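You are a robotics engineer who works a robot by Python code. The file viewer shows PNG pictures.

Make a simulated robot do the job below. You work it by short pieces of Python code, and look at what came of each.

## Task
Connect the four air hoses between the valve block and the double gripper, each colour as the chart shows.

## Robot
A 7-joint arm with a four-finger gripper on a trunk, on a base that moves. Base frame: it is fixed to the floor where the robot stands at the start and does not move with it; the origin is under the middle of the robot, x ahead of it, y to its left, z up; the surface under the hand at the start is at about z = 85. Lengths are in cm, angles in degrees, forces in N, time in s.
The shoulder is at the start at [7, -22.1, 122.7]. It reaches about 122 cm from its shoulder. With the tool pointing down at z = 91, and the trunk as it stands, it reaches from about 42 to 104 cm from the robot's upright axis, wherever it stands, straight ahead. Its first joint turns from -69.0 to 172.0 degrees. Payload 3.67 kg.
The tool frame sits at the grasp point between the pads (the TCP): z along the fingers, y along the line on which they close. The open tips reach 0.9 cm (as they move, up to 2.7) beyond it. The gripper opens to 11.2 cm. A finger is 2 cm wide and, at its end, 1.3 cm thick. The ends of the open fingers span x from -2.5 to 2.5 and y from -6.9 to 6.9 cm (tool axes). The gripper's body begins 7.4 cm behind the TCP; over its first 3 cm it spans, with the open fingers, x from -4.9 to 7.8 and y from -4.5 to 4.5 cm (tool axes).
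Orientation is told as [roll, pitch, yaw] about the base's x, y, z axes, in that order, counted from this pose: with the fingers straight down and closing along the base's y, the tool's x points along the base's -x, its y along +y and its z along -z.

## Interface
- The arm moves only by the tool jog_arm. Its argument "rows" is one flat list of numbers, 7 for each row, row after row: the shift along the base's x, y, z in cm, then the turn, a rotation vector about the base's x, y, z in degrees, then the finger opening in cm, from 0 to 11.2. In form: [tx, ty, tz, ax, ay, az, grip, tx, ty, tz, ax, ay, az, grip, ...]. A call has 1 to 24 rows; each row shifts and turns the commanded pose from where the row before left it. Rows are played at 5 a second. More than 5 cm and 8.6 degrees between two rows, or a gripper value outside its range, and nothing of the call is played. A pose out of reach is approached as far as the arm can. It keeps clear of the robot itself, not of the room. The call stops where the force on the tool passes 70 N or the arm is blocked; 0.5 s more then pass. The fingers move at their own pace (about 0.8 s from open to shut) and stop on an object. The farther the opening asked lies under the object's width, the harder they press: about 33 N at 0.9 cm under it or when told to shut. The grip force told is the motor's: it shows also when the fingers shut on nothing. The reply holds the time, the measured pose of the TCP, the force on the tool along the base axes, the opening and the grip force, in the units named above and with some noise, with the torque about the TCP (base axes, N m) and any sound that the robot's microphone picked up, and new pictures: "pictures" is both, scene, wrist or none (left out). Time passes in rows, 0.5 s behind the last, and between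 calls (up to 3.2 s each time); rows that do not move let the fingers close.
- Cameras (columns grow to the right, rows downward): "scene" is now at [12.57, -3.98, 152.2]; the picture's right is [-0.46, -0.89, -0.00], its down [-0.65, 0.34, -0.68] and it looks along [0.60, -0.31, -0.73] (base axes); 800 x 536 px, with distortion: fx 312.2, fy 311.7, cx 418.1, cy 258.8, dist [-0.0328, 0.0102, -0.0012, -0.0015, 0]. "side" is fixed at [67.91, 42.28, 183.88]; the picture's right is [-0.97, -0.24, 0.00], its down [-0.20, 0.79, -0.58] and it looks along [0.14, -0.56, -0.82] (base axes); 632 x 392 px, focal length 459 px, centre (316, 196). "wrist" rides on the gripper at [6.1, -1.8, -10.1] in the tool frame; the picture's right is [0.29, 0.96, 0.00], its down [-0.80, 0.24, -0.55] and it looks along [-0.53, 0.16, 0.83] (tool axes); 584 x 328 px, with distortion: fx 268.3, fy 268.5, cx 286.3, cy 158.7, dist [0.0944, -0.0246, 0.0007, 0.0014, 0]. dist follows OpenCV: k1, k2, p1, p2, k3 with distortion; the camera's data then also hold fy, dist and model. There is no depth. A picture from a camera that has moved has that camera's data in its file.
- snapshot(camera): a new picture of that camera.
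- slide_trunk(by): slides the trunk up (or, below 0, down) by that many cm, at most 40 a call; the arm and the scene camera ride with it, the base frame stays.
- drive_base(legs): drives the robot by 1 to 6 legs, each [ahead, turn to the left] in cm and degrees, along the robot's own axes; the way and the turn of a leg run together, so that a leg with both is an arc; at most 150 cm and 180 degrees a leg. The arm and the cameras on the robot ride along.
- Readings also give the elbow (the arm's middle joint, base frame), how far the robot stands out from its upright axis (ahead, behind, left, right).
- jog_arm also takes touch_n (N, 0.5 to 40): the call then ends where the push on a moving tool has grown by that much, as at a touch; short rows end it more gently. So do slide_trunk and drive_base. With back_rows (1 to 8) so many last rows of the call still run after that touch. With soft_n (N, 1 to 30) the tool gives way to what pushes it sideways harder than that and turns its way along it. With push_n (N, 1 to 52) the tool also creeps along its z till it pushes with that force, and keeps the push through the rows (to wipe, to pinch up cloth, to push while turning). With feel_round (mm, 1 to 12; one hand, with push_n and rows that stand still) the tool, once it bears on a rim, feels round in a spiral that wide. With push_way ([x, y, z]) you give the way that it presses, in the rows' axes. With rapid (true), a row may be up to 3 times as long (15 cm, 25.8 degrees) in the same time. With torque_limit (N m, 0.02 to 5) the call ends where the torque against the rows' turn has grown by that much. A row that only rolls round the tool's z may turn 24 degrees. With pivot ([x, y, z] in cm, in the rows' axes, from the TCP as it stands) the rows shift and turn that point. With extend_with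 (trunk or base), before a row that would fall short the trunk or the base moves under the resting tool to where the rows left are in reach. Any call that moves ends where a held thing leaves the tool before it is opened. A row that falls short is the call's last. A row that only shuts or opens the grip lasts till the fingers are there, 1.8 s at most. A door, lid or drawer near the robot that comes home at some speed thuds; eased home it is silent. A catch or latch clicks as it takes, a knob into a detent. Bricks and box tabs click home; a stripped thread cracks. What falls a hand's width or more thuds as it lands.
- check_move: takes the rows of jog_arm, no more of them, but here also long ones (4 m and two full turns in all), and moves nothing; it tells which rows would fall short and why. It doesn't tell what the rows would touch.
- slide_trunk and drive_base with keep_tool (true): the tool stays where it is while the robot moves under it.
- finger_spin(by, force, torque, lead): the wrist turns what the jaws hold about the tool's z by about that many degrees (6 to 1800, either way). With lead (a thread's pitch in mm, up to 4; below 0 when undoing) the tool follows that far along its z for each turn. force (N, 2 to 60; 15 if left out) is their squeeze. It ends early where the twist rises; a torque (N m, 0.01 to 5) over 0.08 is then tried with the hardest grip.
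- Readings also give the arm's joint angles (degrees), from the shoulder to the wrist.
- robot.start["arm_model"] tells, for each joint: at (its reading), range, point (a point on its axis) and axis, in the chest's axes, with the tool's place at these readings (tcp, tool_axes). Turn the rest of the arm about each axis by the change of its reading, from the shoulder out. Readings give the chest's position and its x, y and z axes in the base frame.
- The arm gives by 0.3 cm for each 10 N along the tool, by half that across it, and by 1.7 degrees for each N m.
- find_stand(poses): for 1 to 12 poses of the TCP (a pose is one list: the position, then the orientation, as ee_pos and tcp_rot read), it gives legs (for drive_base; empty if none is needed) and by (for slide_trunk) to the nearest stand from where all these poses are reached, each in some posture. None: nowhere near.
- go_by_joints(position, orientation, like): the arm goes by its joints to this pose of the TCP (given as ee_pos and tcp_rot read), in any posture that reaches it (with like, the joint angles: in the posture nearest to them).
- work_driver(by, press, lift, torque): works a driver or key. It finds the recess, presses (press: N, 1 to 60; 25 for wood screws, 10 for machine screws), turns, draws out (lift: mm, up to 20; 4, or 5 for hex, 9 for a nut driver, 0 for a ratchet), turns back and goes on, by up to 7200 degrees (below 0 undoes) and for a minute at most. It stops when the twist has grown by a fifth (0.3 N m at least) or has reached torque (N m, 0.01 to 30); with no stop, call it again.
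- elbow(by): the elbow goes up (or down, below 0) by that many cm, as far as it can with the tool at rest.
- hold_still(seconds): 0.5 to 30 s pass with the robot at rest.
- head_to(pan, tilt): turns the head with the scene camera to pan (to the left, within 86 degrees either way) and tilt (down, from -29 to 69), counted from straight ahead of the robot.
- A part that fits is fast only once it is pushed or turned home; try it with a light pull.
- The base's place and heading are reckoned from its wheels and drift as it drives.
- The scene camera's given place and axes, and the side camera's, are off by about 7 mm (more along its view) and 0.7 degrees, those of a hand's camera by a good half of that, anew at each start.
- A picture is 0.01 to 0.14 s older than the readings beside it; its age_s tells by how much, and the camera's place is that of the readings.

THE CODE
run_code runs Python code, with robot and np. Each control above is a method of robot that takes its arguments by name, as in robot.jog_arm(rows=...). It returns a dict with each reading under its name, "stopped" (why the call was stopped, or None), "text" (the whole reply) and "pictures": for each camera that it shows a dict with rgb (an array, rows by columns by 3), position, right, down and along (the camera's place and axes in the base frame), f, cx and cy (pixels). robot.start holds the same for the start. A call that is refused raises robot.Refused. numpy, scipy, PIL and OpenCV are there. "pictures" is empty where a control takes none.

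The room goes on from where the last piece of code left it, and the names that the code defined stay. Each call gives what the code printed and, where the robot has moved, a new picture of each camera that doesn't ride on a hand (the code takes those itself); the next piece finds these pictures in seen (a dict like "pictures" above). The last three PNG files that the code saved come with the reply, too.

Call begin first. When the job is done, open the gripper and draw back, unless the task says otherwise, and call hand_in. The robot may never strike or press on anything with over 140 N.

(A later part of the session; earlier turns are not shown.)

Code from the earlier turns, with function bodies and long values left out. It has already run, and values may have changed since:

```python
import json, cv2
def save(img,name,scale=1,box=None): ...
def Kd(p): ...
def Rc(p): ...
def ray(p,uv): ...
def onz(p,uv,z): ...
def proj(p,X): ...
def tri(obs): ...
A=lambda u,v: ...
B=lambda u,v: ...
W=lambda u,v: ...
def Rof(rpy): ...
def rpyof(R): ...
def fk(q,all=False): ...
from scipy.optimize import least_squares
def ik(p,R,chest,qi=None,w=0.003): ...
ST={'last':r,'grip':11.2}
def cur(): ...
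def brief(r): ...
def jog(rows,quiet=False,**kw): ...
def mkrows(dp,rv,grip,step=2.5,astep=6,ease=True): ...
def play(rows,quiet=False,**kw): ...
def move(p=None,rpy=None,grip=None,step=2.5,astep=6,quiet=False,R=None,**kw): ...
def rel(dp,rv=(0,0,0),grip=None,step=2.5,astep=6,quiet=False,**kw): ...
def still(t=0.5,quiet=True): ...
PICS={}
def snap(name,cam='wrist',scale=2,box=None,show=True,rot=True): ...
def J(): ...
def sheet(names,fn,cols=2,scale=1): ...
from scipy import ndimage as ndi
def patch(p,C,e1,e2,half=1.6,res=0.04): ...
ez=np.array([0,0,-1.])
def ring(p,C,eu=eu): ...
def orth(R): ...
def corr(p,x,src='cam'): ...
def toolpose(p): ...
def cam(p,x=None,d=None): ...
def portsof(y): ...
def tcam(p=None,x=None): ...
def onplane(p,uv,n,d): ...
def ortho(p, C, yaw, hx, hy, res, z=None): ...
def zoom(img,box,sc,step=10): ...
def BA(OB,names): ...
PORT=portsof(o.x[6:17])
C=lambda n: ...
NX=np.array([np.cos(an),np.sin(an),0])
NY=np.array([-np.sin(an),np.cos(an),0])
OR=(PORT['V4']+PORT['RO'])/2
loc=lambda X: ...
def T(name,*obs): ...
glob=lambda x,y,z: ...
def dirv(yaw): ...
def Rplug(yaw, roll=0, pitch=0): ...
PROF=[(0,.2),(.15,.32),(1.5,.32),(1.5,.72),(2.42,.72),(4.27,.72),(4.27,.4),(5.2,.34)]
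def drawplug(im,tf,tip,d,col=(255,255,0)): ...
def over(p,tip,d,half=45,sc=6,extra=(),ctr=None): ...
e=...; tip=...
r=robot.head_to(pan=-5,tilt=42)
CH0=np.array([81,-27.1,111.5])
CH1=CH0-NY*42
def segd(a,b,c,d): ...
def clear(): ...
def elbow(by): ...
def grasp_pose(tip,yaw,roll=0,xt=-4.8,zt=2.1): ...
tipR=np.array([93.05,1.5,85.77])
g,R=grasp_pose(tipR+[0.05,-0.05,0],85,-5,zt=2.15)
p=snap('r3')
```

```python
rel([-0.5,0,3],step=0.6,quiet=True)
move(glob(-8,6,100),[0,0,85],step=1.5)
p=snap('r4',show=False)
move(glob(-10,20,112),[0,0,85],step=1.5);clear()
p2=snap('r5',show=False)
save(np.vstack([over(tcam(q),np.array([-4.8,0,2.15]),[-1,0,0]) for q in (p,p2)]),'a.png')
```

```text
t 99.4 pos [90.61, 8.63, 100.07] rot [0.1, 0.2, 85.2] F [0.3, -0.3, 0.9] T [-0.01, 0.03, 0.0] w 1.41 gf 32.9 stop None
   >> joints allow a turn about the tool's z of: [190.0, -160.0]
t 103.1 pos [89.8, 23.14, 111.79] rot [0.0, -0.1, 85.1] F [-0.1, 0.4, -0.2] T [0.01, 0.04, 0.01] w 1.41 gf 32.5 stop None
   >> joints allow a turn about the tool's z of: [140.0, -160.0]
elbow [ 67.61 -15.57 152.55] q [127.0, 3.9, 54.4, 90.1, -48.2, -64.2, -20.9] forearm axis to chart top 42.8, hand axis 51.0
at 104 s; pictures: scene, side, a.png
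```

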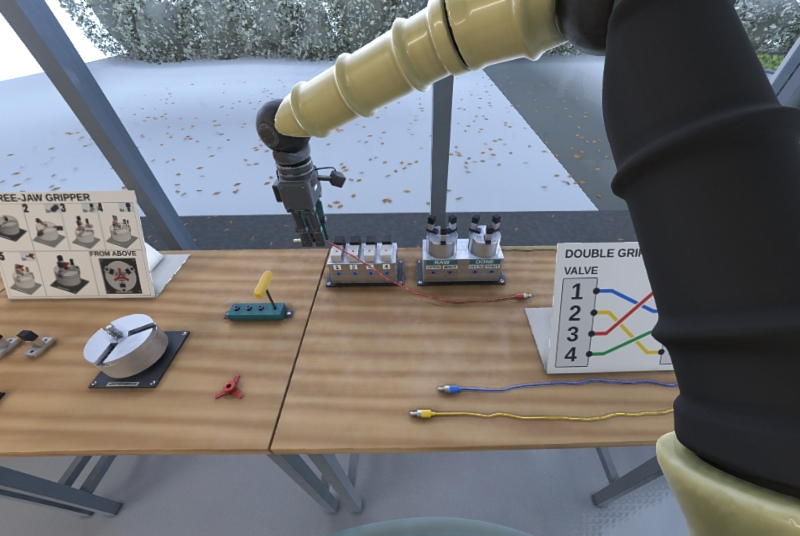

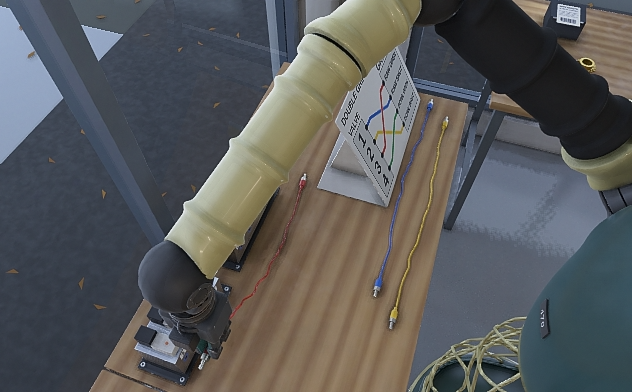

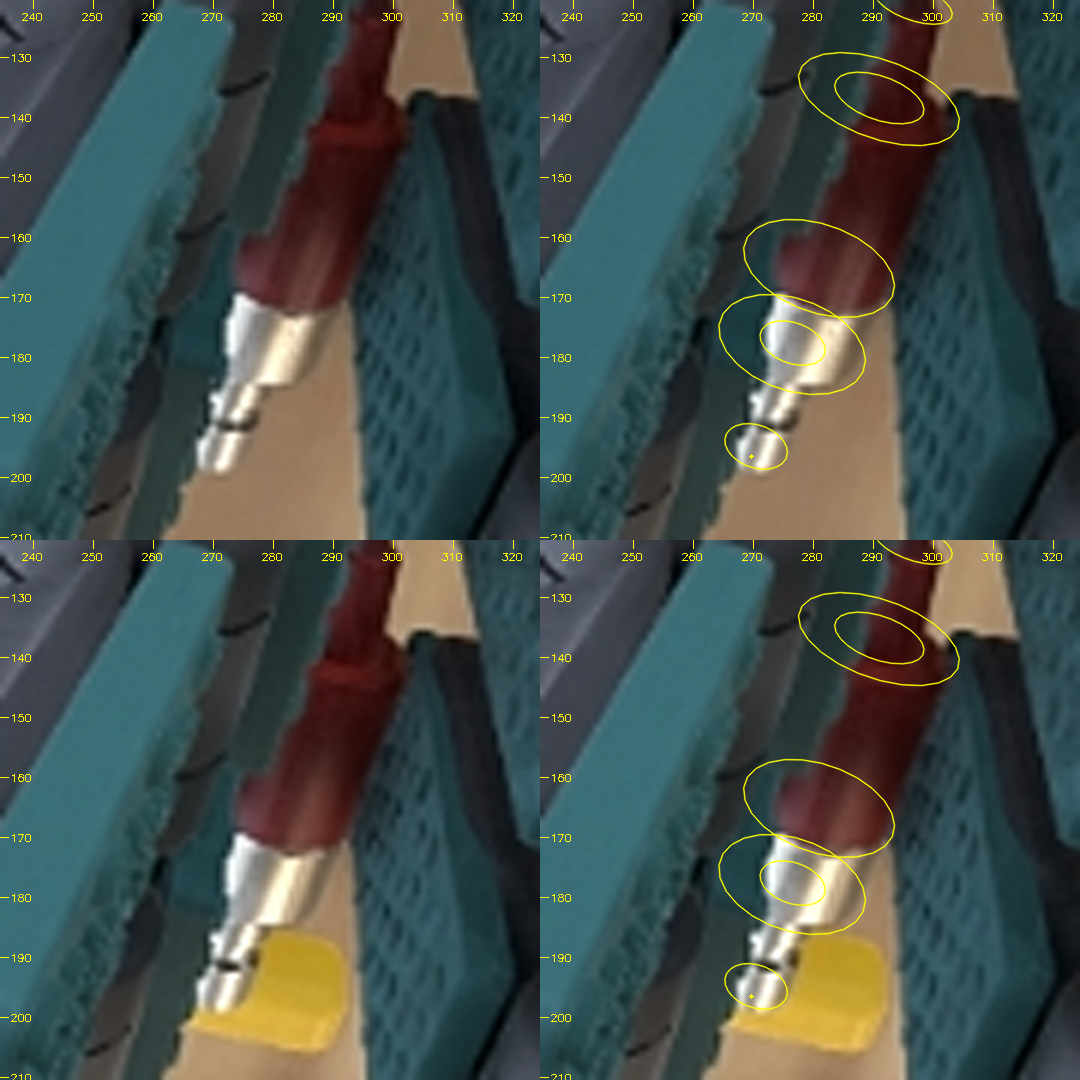

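```python
move(glob(-24,30,120),[0,0,85],step=1.5);clear()
p=snap('r6','scene',show=False)
u,v=proj(p,p['tcp'])[0].astype(int); save(zoom(p['rgb'],(u-60,v-50,u+60,v+50),8),'a.png')
move(glob(-28,20,108),[0,0,40],step=1.2,astep=4)
move(glob(-22,12,98),[0,0,-5],step=1.2,astep=4);clear()
snap('r7')
```

```text
t 106.9 pos [76.89, 34.03, 120.15] rot [-0.1, -0.3, 84.5] F [-0.5, -1.0, -0.7] T [0.05, -0.01, 0.01] w 1.41 gf 32.9 stop None
   >> joints allow a turn about the tool's z of: [90.0, -180.0]
elbow [ 62.56  -8.9  158.82] q [135.9, -3.2, 63.0, 93.6, -41.0, -66.5, -10.2] forearm axis to chart top 53.7, hand axis 61.9
t 110.8 pos [71.85, 24.6, 108.08] rot [0.1, 0.3, 40.4] F [-0.3, 0.3, -0.5] T [0.02, 0.0, 0.01] w 1.41 gf 32.6 stop None
   >> joints allow a turn about the tool's z of: [60.0, -230.0]
t 113.9 pos [77.37, 16.23, 97.97] rot [-0.2, -0.1, -5.4] F [-0.6, 0.6, 0.4] T [0.02, -0.01, 0.02] w 1.41 gf 32.4 stop None
   >> joints allow a turn about the tool's z of: [30.0, -260.0]
elbow [ 59.83  -4.44 160.02] q [140.3, -9.8, 31.2, 113.5, -26.2, -30.1, 58.7] forearm axis to chart top 43.2, hand axis 43.5
at 115 s; pictures: scene, side, a.png, r7.png
```

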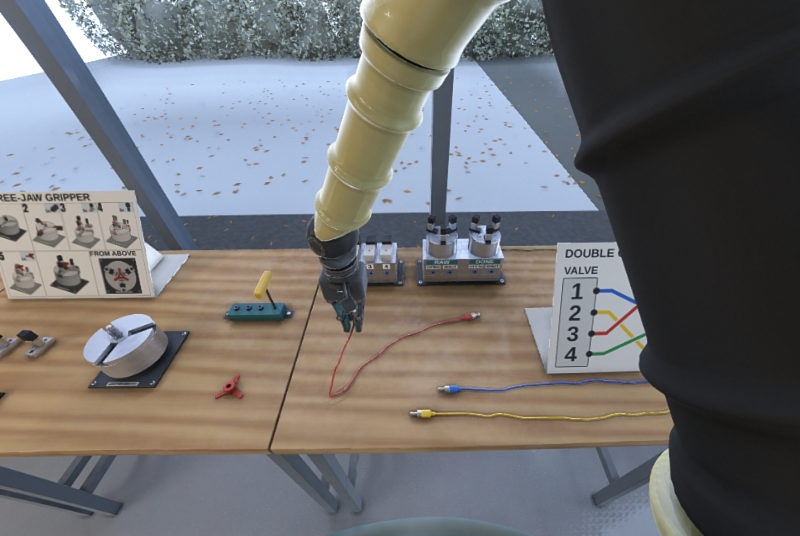

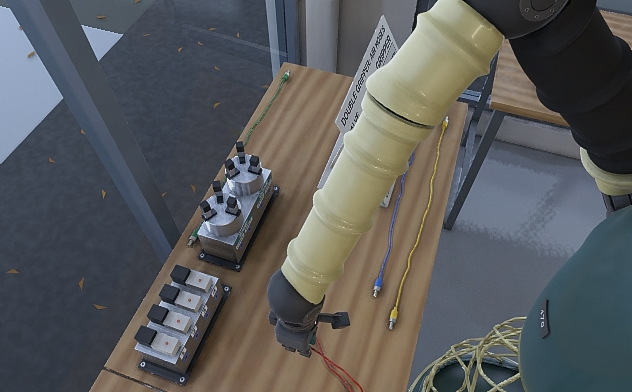

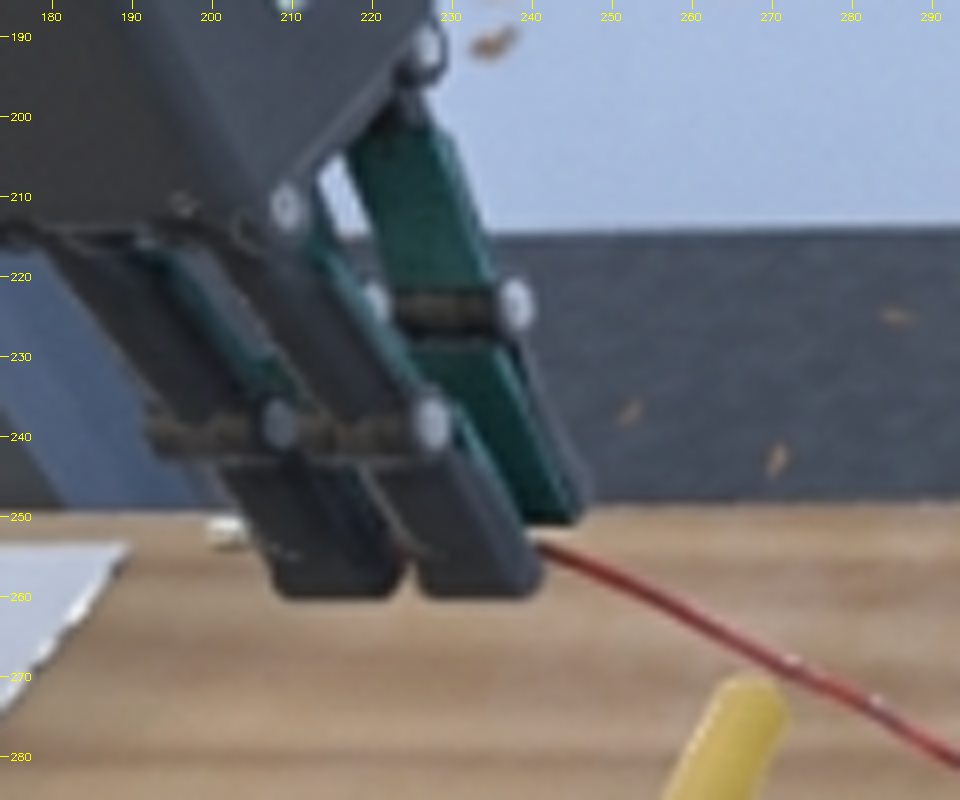

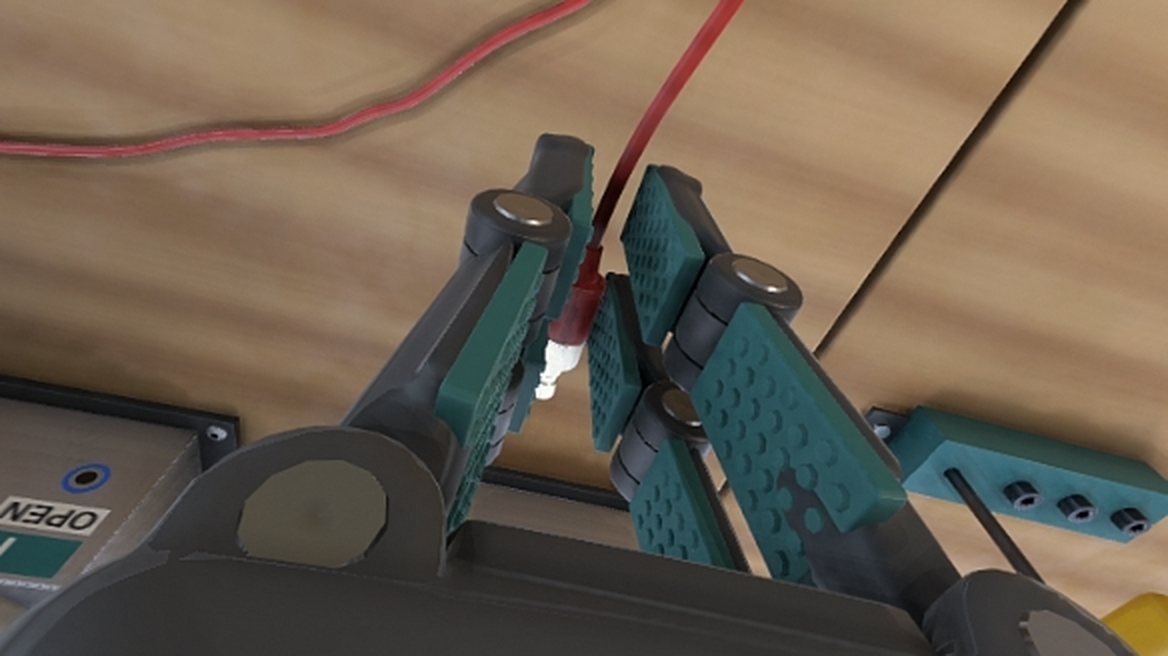

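```python
YAW=-5.18
EU=-NY
def port_pose(k,gap,tipT,roll=0):
    R=Rplug(YAW,roll);return PORT[k]-NX*gap-R@tipT,R
def aim(k,tipT,name,others=(),show=True):
    p=snap(name,show=False);c=cam(p)
    tipW=c['t']+c['R']@tipT
    out={}
    for kk in (k,)+tuple(others):
        uv=proj(c,PORT[kk])[0]
        if 8<uv[0]<576 and 8<uv[1]<320:
            X,x,q,im=ring(c,PORT[kk],EU); print(kk,'ring shift',x[:2],'r %.2f q %.2f'%(x[2],q)); out[kk]=(X,q)
    print('tip - port (loc)',loc(tipW)-loc(PORT[k]),'rpy',rpyof(c['R']))
    if show:
        gap=(PORT[k]-tipW)@NX
        save(over(c,tipW,c['R']@[-1,0,0],half=55,sc=5,extra=[tipW+NX*gap],ctr=tipW),name+'.png')
    return c,tipW,out
tipT=np.array([-4.82,0,2.12])
g,R=port_pose('V3',4,tipT);move(g+[0,0,1],R=R,step=1.2,quiet=True)
g,R=port_pose('V3',1.5,tipT);move(g,R=R,step=0.6);clear()
c,tipW,out=aim('V3',tipT,'r8',('V1','V4'))
save(PICS['r8']['rgb'],'a.png',2)
```

```text
t 118.6 pos [92.68, 13.67, 91.93] rot [0.2, 0.0, -4.9] F [0.9, 0.8, -0.2] T [-0.01, -0.01, 0.0] w 1.41 gf 32.2 stop None
   >> joints allow a turn about the tool's z of: [80.0, -250.0]
elbow [ 68.84  -7.35 150.05] q [125.6, -6.5, 26.1, 93.6, -29.0, -37.1, 49.4] forearm axis to chart top 36.5, hand axis 42.3
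V3 ring shift [-0.04 -0.02] r 0.71 q 0.61
V1 ring shift [-0.28 -1.12] r 0.67 q 0.41
V4 ring shift [-0.84  0.14] r 0.77 q 0.49
tip - port (loc) [-1.66 -0.16  0.31] rpy [ 0.25 -0.07 -4.85]
at 119 s; pictures: scene, side, r8.png, a.png
```

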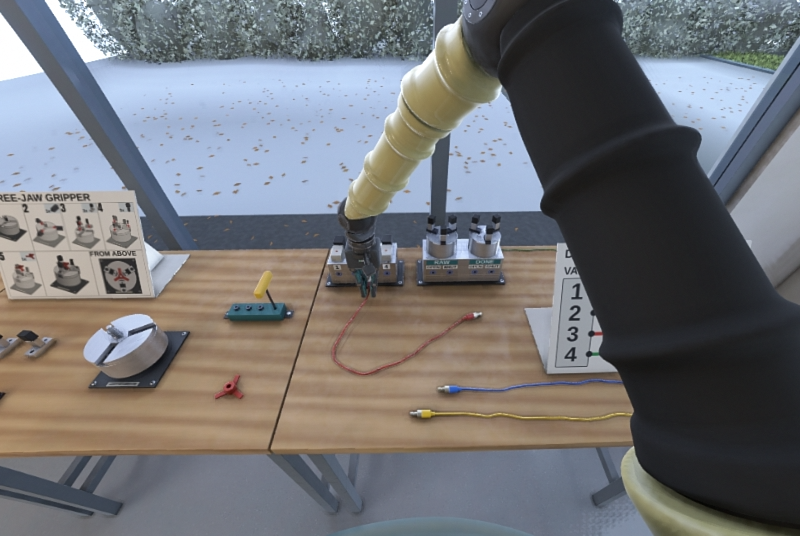

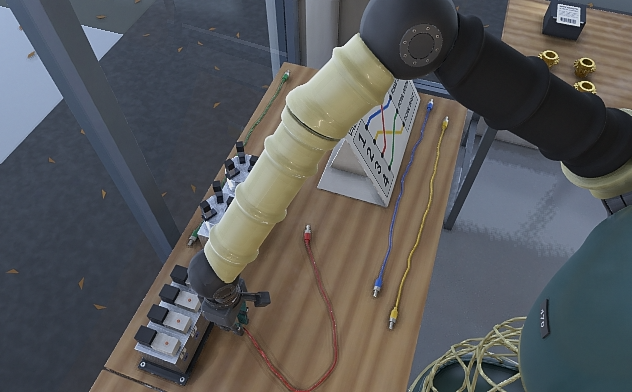

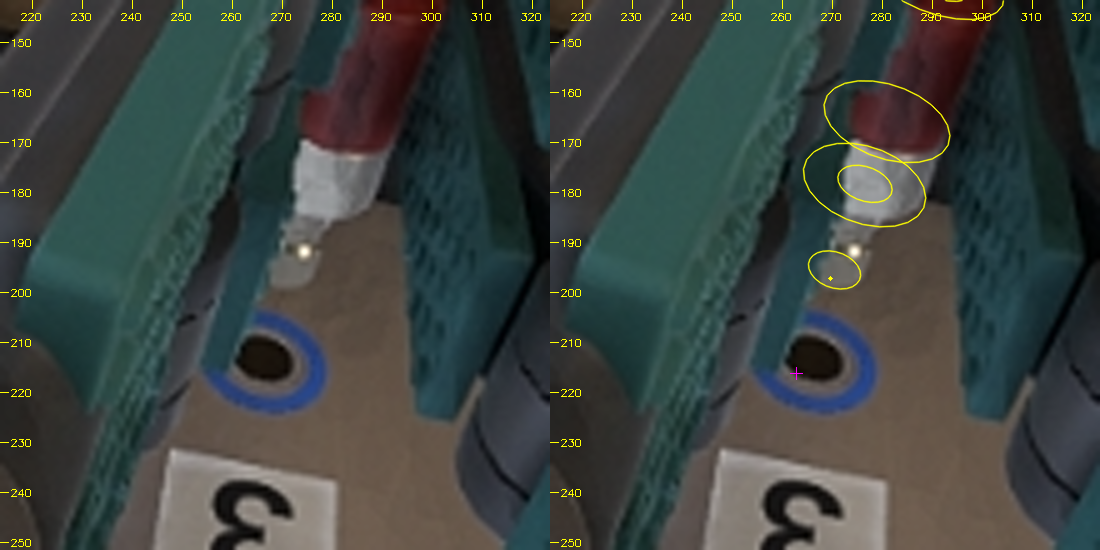

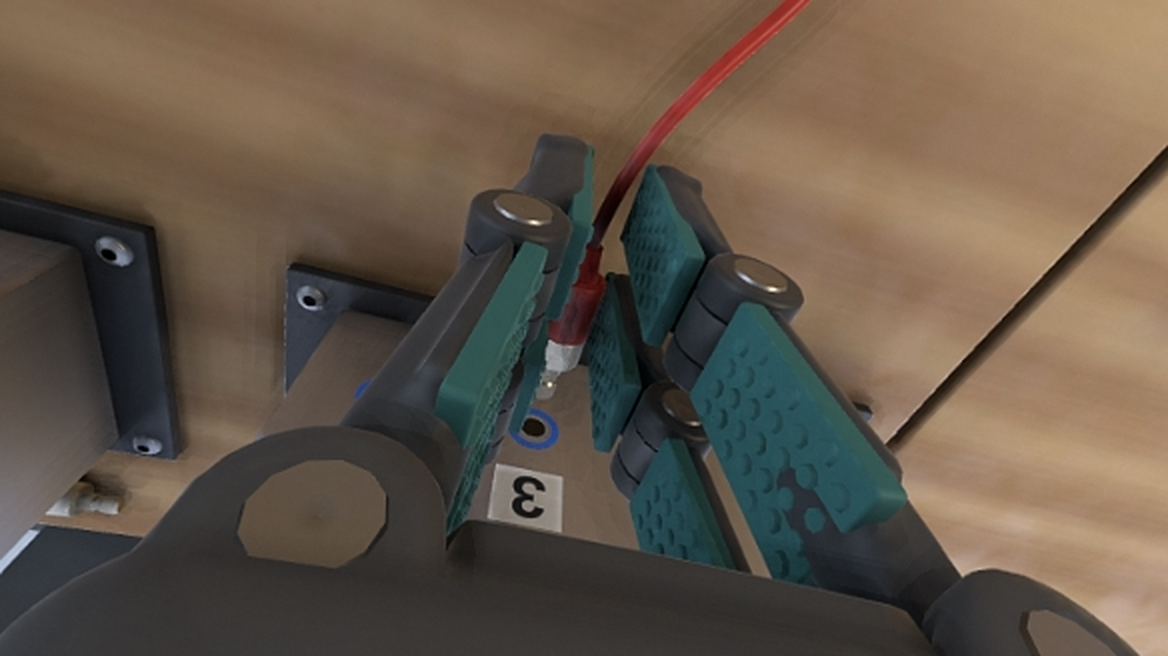

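```python
def ring(p,C,eu=EU):
    im,a,b=patch(p,C,eu,ez,half=1.3); f=im.astype(float)
    bl=f[...,2]-(f[...,0]+f[...,1])/2
    teal=(f[...,1]>f[...,0]+8)&(f[...,2]<f[...,1]+0.9*(f[...,1]-f[...,0]))
    teal=ndi.binary_dilation(ndi.binary_opening(teal,iterations=2),iterations=3)
    m=~teal
    def res(x):
        rr=np.hypot(a[m]-x[0],b[m]-x[1]); g=np.exp(-((rr-.71)/x[2])**2)
        return x[3]*g+x[4]-bl[m]
    if m.sum()<200: return C,np.zeros(5),0,im
    o=least_squares(res,[0,0,.18,50,-10],loss='soft_l1',f_scale=8)
    x=o.x; q=1-np.mean(o.fun**2)/np.var(bl[m])
    return C+x[0]*eu+x[1]*ez,x,q,im
def L(x,y,z): return NX*x+NY*y+np.array([0,0,z])
rel(L(0.7,0.16,-0.28),rv=[-0.2,0,-0.3],step=0.3,quiet=True)
c,tipW,out=aim('V3',tipT,'r9')
```

```text
V3 ring shift [-0.09  0.17] r 0.16 q 0.92
tip - port (loc) [-0.95  0.09 -0.12] rpy [ 0.28  0.09 -5.31]
at 121 s; pictures: scene, side, r9.png
```

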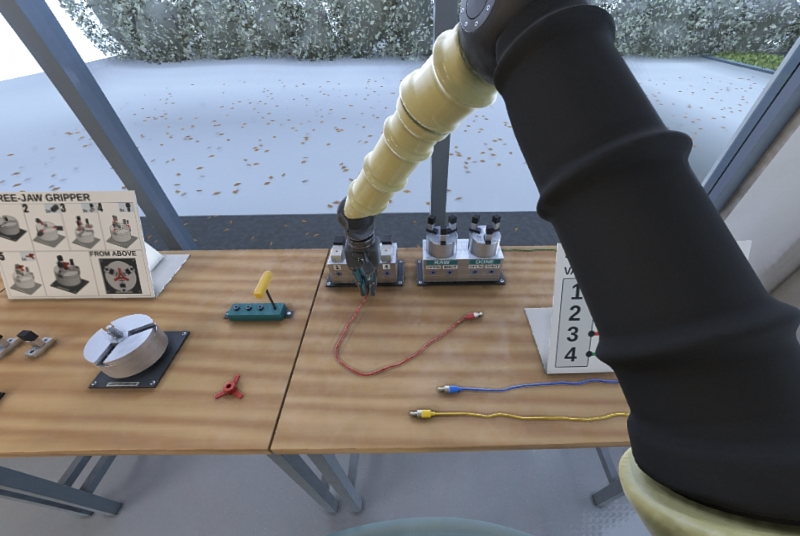

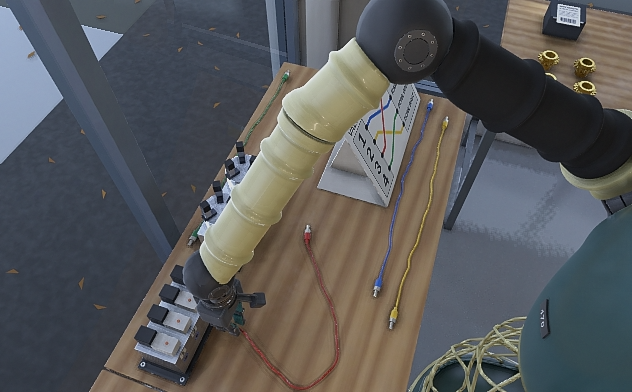

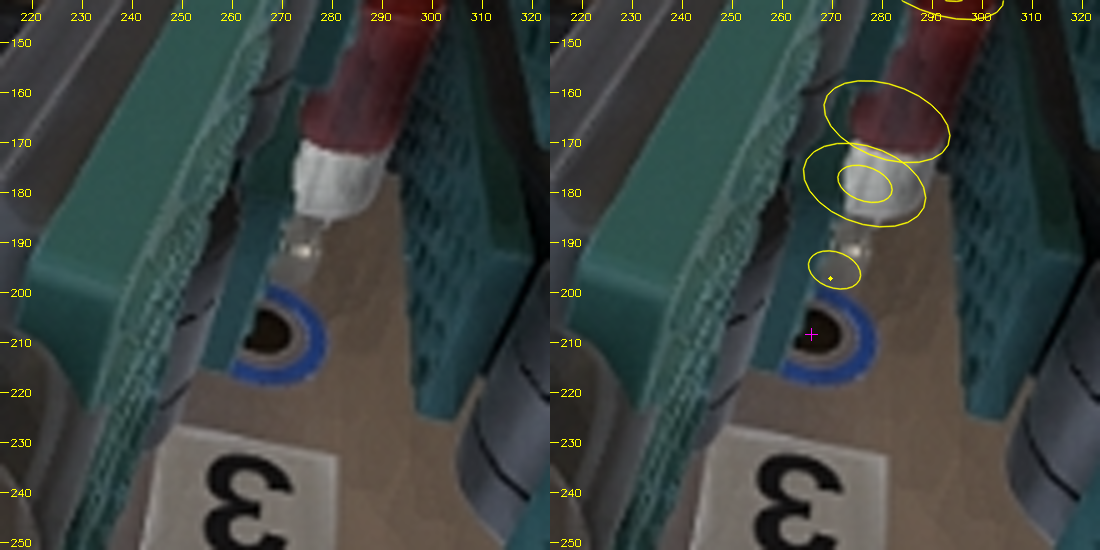

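```python
def state(k,tipT):
    r=still(0.5);p,R=cur();tw=p+R@tipT
    mf=[l for l in r['text'].split('\n') if 'mean force' in l]
    print('   depth/lat/z',loc(tw)-loc(PORT[k]),mf,'T',r['ft_torque'],'w',r['gripper_width'],'rot',r['tcp_rot'])
r=rel(L(2.4,0,-0.03),step=0.1,touch_n=5)
state('V3',tipT)
c,tipW,out=aim('V3',tipT,'r10')
```

```text
t 125.0 pos [94.79, 13.71, 91.66] rot [0.3, 0.1, -5.3] F [-0.4, 1.4, 0.7] T [0.02, -0.06, 0.01] w 1.41 gf 32.9 stop stopped in row 18: the force on the tool changed by as much as was asked; the commanded pose now lies on the row's line, as far along as the tool got
   >> joints allow a turn about the tool's z of: [80.0, -240.0]
   >> stopped in row 18: the force on the tool changed by as much as was asked; the commanded pose now lies on the row's line, as far along as the tool got
   depth/lat/z [0.52 0.07 0.03] ['mean force: [-0.2, 0.54, 0.23]'] T [0.02, -0.02, 0.03] w 1.41 rot [0.3, 0.1, -5.3]
V3 ring shift [-0.13  0.05] r 0.15 q 0.70
tip - port (loc) [0.53 0.1  0.05] rpy [ 0.35  0.04 -5.26]
at 126 s; pictures: scene, side, r10.png
```

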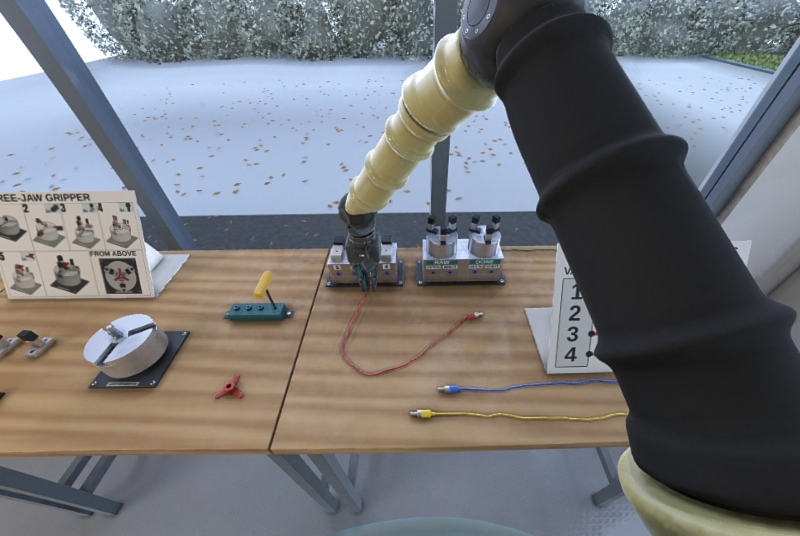

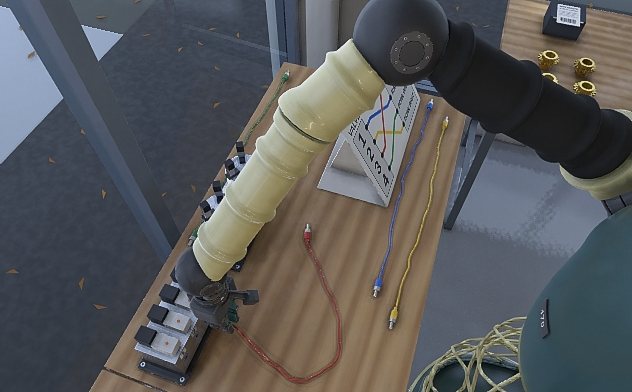

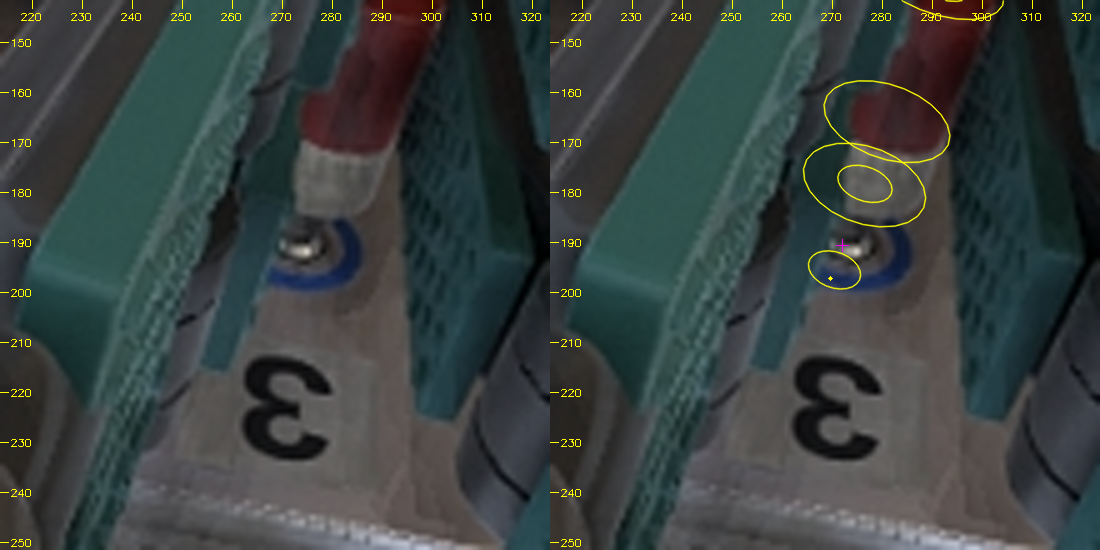

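```python
import re
def mforce(r):
    m=re.search(r'mean force: \[([^\]]*)\]',r['text']);return np.array([float(x) for x in m.group(1).split(',')]) if m else np.array(r['force'])
def extra(r):
    known=('clock','ee_pos','tcp_rot','force:','ft_torque','gripper_width','grasp_force','joint angles','elbow','trunk travel','robot x','stands out','chest ','head pan','mean force','joints allow')
    return [l for l in r['text'].split('\n') if not l.startswith(known)]
def stepL(k,tipT,d,**kw):
    g=ST['grip'];r=jog([list(L(*d))+[0,0,0,g]]+[[0,0,0,0,0,0,g]]*3,quiet=True,**kw)
    F=mforce(r);F=np.array([F@NX,F@NY,F[2]]);p,R=cur();e=loc(p+R@tipT)-loc(PORT[k])
    print('tip',e,'F',F,'T',r['ft_torque'],'rot',r['tcp_rot'],'w',r['gripper_width'],extra(r));return e,F,r
for i in range(10):
    e,F,r=stepL('V3',tipT,(0.15,0,0))
    if extra(r) or np.linalg.norm(F)>22: break
c,tipW,out=aim('V3',tipT,'r11')
```

```text
tip [0.52 0.07 0.03] F [-2.89  0.34  0.92] T [-0.01, 0.01, 0.04] rot [0.3, 0.2, -5.3] w 1.41 []
tip [ 0.84  0.05 -0.03] F [-3.82  0.41  1.44] T [0.02, -0.02, 0.01] rot [0.3, 0.2, -5.3] w 1.41 []
tip [0.89 0.16 0.15] F [-4.18  0.3   1.54] T [0.02, 0.03, 0.0] rot [0.3, 0.2, -5.3] w 1.41 []
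tip [ 0.91  0.06 -0.03] F [-5.81  0.31  1.87] T [0.01, 0.06, 0.01] rot [0.3, 0.2, -5.3] w 1.41 []
tip [0.89 0.11 0.07] F [-8.65  0.11  2.37] T [0.01, 0.09, 0.02] rot [0.2, 0.3, -5.3] w 1.41 []
tip [ 0.99 -0.02  0.03] F [-11.37  -0.19   2.48] T [-0.02, 0.09, 0.0] rot [0.1, 0.4, -5.3] w 1.41 []
tip [1.03 0.12 0.03] F [-13.97   1.21   2.19] T [0.04, 0.2, 0.03] rot [0.3, 0.6, -5.1] w 1.41 []
tip [1.07 0.13 0.03] F [-15.39  -0.1    2.06] T [-0.01, 0.23, -0.02] rot [0.2, 0.6, -5.2] w 1.41 []
tip [ 1.25  0.15 -0.01] F [-11.38   1.56   1.52] T [0.05, 0.2, 0.07] rot [0.3, 0.5, -5.1] w 1.41 ['heard: snap']
V3 ring shift [-0.98 -0.84] r 0.38 q 0.34
tip - port (loc) [1.27 0.14 0.03] rpy [ 0.3   0.51 -5.15]
at 135 s; pictures: scene, side, r11.png
```

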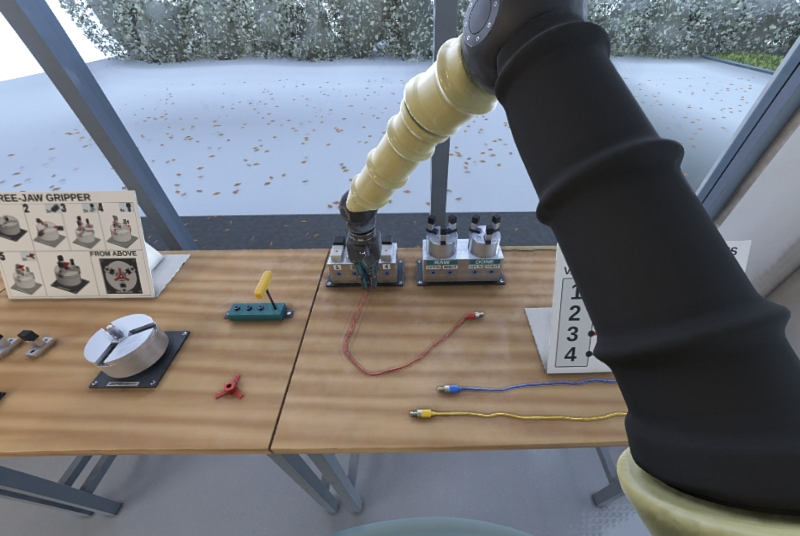

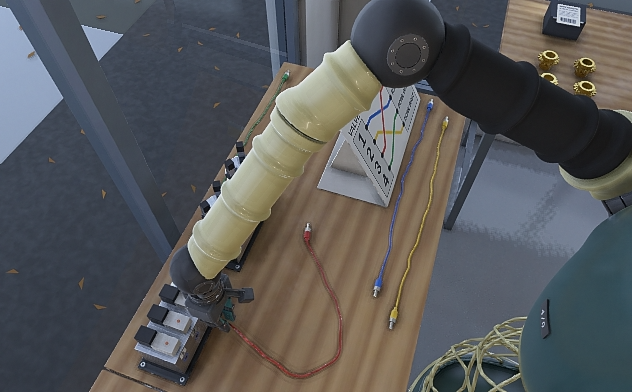

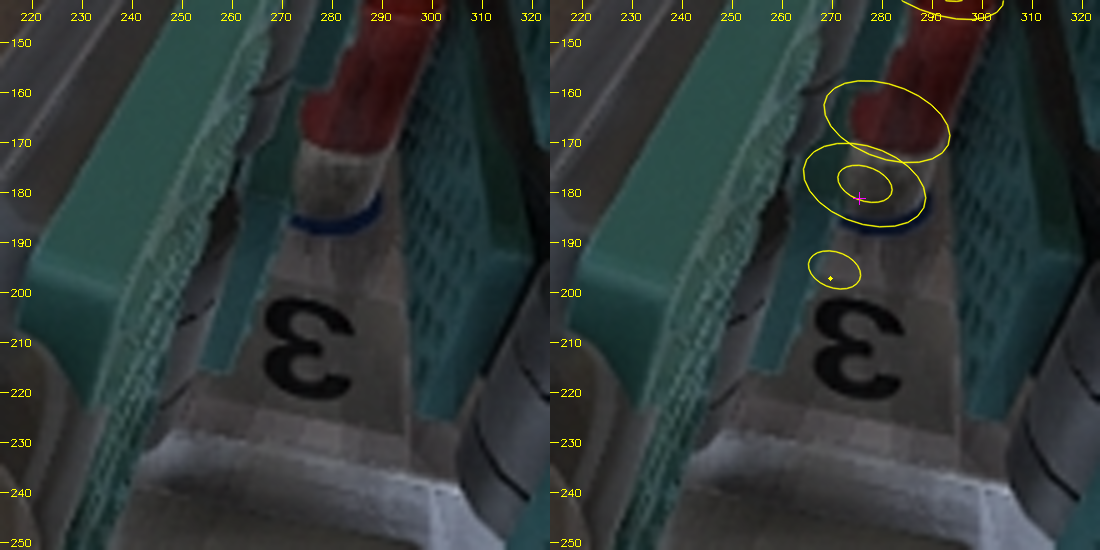

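```python
for i in range(3):
    e,F,r=stepL('V3',tipT,(0.15,0,0))
    if np.linalg.norm(F)>19: break
print('pull')
for i in range(10):
    e,F,r=stepL('V3',tipT,(-0.2,0,0))
    if F[0]>5: break
c,tipW,out=aim('V3',tipT,'r12')
```

```text
tip [ 1.61  0.12 -0.05] F [-12.24  -0.14   1.56] T [0.03, 0.17, 0.03] rot [0.3, 0.5, -5.2] w 1.41 []
tip [ 1.61  0.1  -0.06] F [-16.59  -0.76   2.16] T [0.01, 0.21, -0.06] rot [0.2, 0.7, -5.4] w 1.41 []
tip [ 1.61  0.11 -0.06] F [-18.74  -1.38   2.23] T [0.04, 0.25, -0.04] rot [0.3, 0.7, -5.3] w 1.41 []
pull
tip [ 1.62  0.11 -0.06] F [-14.2   -0.82   1.7 ] T [0.0, 0.19, -0.03] rot [0.3, 0.6, -5.3] w 1.41 []
tip [ 1.63  0.11 -0.05] F [-10.75  -0.33   1.55] T [0.0, 0.13, 0.03] rot [0.2, 0.3, -5.3] w 1.41 []
tip [ 1.62  0.11 -0.06] F [-5.31  0.24  0.85] T [0.03, 0.08, -0.02] rot [0.3, 0.3, -5.3] w 1.41 []
tip [ 1.62  0.11 -0.04] F [-0.64  0.65  0.29] T [0.03, 0.03, -0.01] rot [0.3, 0.0, -5.3] w 1.41 []
tip [ 1.62  0.12 -0.04] F [ 4.77  0.85 -0.01] T [0.01, -0.08, 0.03] rot [0.3, -0.2, -5.2] w 1.41 []
tip [1.4  0.14 0.05] F [ 9.7   0.74 -0.35] T [0.0, -0.17, 0.02] rot [0.4, -0.5, -5.3] w 1.41 []
V3 ring shift [1.51 1.3 ] r -0.28 q -0.00
tip - port (loc) [1.43 0.03 0.07] rpy [ 0.43 -0.48 -5.28]
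at 143 s; pictures: scene, side, r12.png
```

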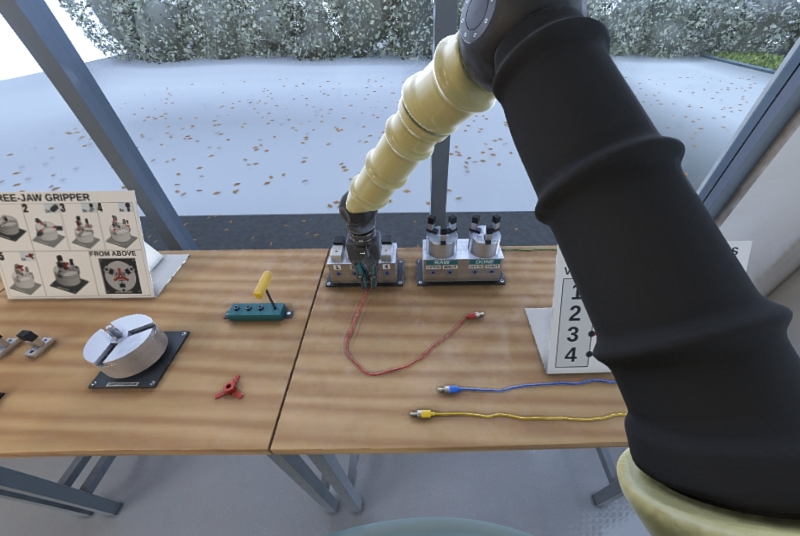

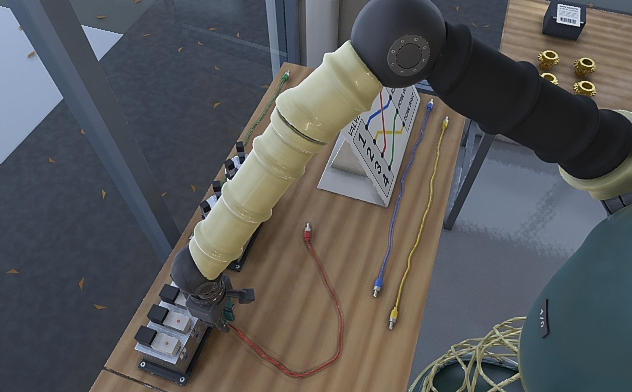

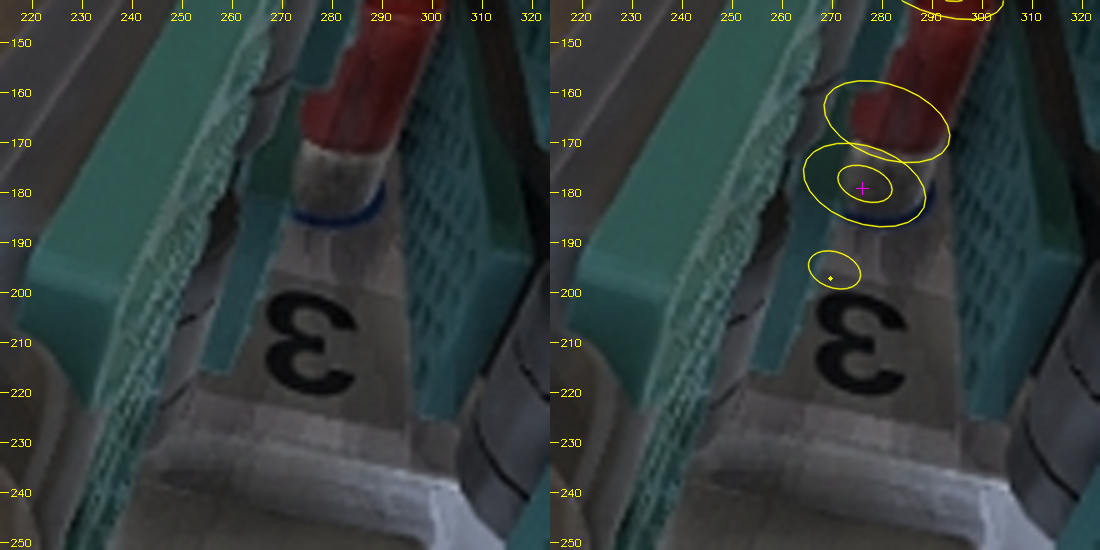

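```python
def release(k,tipT,F,up=7):
    # press home once more, relax, open, withdraw along the tool
    e,F,r=stepL(k,tipT,((F[0]+9)/24,0,0))
    e,F,r=stepL(k,tipT,((F[0]+1)/24,0,0))
    jog([0,0,0,0,0,0,2.7],quiet=True);still(0.5)
    p,R=cur()
    r=rel(-R[:,2]*2.5-NX*0.3,step=0.5,touch_n=4,quiet=True)
    r=rel(-R[:,2]*(up-2.5)-NX*2,step=1.0)
release('V3',tipT,F)
snap('r13')
print(onz(seen['side'],(307,224),85.77),onz(seen['side'],(308,243),85.77),onz(seen['scene'],(484,314),85.77),onz(seen['scene'],(464,318),85.77))
```

```text
tip [1.53 0.04 0.07] F [-10.28  -0.62   2.46] T [-0.03, 0.13, -0.03] rot [0.2, 0.4, -5.2] w 1.41 []
tip [1.53 0.02 0.08] F [-1.63  0.32  2.16] T [-0.01, -0.06, -0.02] rot [0.3, -0.1, -5.4] w 1.41 []
t 149.4 pos [93.34, 13.8, 98.68] rot [0.3, -0.2, -5.3] F [0.1, 0.2, -0.2] T [0.01, -0.05, 0.02] w 2.7 gf 0.0 stop None
   >> joints allow a turn about the tool's z of: [70.0, -240.0]
[ 85.02 -16.26  85.77] [ 83.39 -11.05  85.77] [ 82.69 -16.03  85.77] [ 81.87 -10.38  85.77]
at 150 s; pictures: scene, side, r13.png
```

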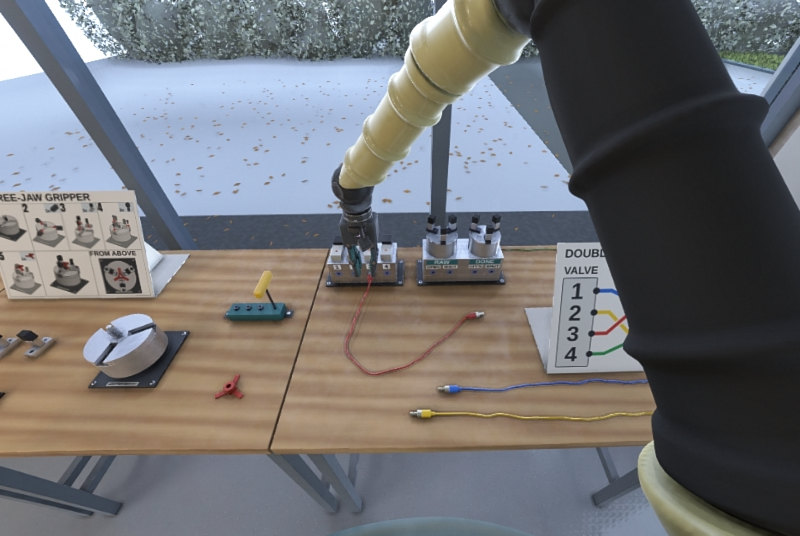

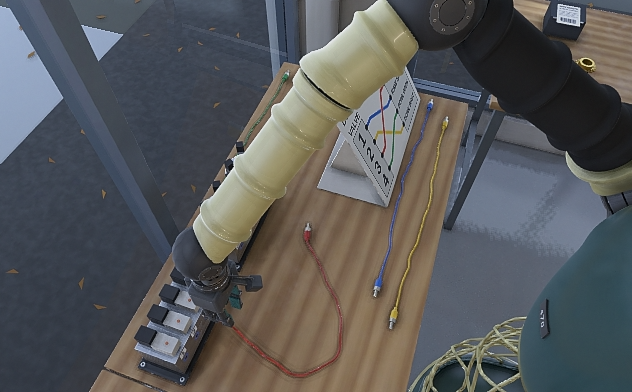

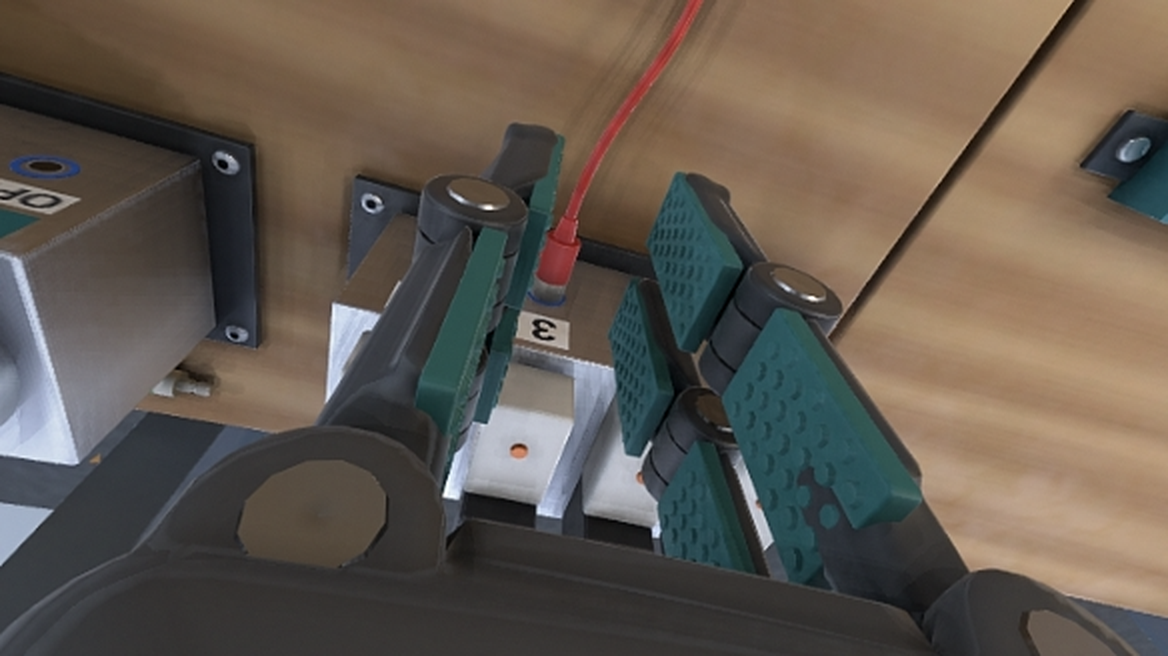

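```python
from scipy.optimize import minimize
def colmask(img,col):
    h=cv2.cvtColor(img.astype(np.float32)/255,cv2.COLOR_RGB2HSV);H,S=h[...,0],h[...,1]
    c,wd,smin={'red':(358,14,.35),'green':(125,32,.3),'blue':(222,22,.4),'yellow':(48,9,.55)}[col]
    d=np.abs((H-c+180)%360-180)
    return np.clip((wd-d)/4+.5,0,1)*np.clip((S-smin)/.1+.5,0,1), np.clip((.27-S)/.08+.5,0,1)
TH=np.linspace(0,2*np.pi,16,endpoint=False)
def sil(p,tip,d,segs,box,ss=4):
    d=np.array(d,float);a=np.cross(d,[0,0,1.]);a/=np.linalg.norm(a);b=np.cross(d,a);x0,y0,x1,y1=box
    ims=np.zeros(((y1-y0)*ss,(x1-x0)*ss),np.uint8)
    cir=np.cos(TH)[:,None]*a+np.sin(TH)[:,None]*b
    order=sorted(segs,key=lambda g:-np.linalg.norm(tip-d*(g[0]+g[2])/2-p['position']))
    for s0,r0,s1,r1,lab in order:
        X=np.vstack([tip-d*s0+r0*cir,tip-d*s1+r1*cir]);uv=((proj(p,X)-[x0,y0]+.5)*ss-.5)
        cv2.fillConvexPoly(ims,cv2.convexHull((uv*16).astype(np.int32)),lab,8,4)
    return [cv2.resize((ims==l).astype(np.float32),(x1-x0,y1-y0),interpolation=cv2.INTER_AREA) for l in (1,2)]
SEG=[(0.08,.3,1.5,.31,2),(1.5,.67,2.42,.67,2),(2.42,.67,4.27,.67,1),(4.27,.42,5.2,.32,1),(5.2,.22,6,.22,1)]
def fitplug(p,col,tip0,yaw0,z=85.75,search=2.0):
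    m1,m2=colmask(p['rgb'],col);tip0=np.array([tip0[0],tip0[1],z])
    uv=proj(p,tip0-dirv(yaw0)*2.8)[0].astype(int);box=(max(uv[0]-70,0),max(uv[1]-70,0),min(uv[0]+70,584),min(uv[1]+70,328))
    a1=m1[box[1]:box[3],box[0]:box[2]];a2=m2[box[1]:box[3],box[0]:box[2]]
    def tipof(x): return np.array([x[0],x[1],z])+dirv(x[2]*10)*3.3
    def cost(x):
        s1,s2=sil(p,tipof(x),dirv(x[2]*10),SEG,box)
        return np.sum(s1*(1-2*a1))+0.5*np.sum(s2*(0.6-1.6*a2+a1))
    c0=tip0-dirv(yaw0)*3.3
    g=np.arange(-search,search+.01,.4)
    st=min(([c0[0]+i,c0[1]+j,yaw0/10] for i in g for j in g),key=cost)
    best=None
    for dy in (-1.5,0,1.5):
        x=np.array(st)+[0,0,dy]
        o=minimize(cost,x,method='Nelder-Mead',options=dict(initial_simplex=np.vstack([x,x+np.diag([.3,.3,.8])]),xatol=.01,fatol=.05))
        if best is None or o.fun<best.fun: best=o
    print('fit',tipof(best.x),'yaw %.1f cost %.0f'%(best.x[2]*10,best.fun))
    return tipof(best.x),best.x[2]*10
def hover(tip,yaw,col,name,h=5,roll=0,grip=3.4,search=2.0,**kw):
    g,R=grasp_pose(np.array([tip[0],tip[1],85.75]),yaw,roll)
    move(g-R[:,2]*h,R=R,grip=grip,step=1.5,quiet=True,**kw);clear()
    c=cam(snap(name))
    t,y=fitplug(c,col,tip,yaw,search=search)
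    save(over(c,t,dirv(y)),'a.png');return t,y
print(fitplug(C('r2'),'red',tipR,85))
move([85,-4,100],[0,0,-50],grip=4,quiet=True)
tp,yw=hover([84.5,-15.5],-75,'red','r14',grip=4)
```

```text
fit [93.14  1.47 85.75] yaw 85.2 cost -968
(array([93.14,  1.47, 85.75]), np.float64(85.23999243919974))
elbow [ 63.44 -13.9  158.48] q [137.0, -1.0, 4.3, 116.4, -6.6, -21.0, 85.0] forearm axis to chart top 16.8, hand axis 16.4
fit [ 84.65 -16.29  85.75] yaw -76.3 cost -817
at 154 s; pictures: scene, side, r14.png, a.png
```

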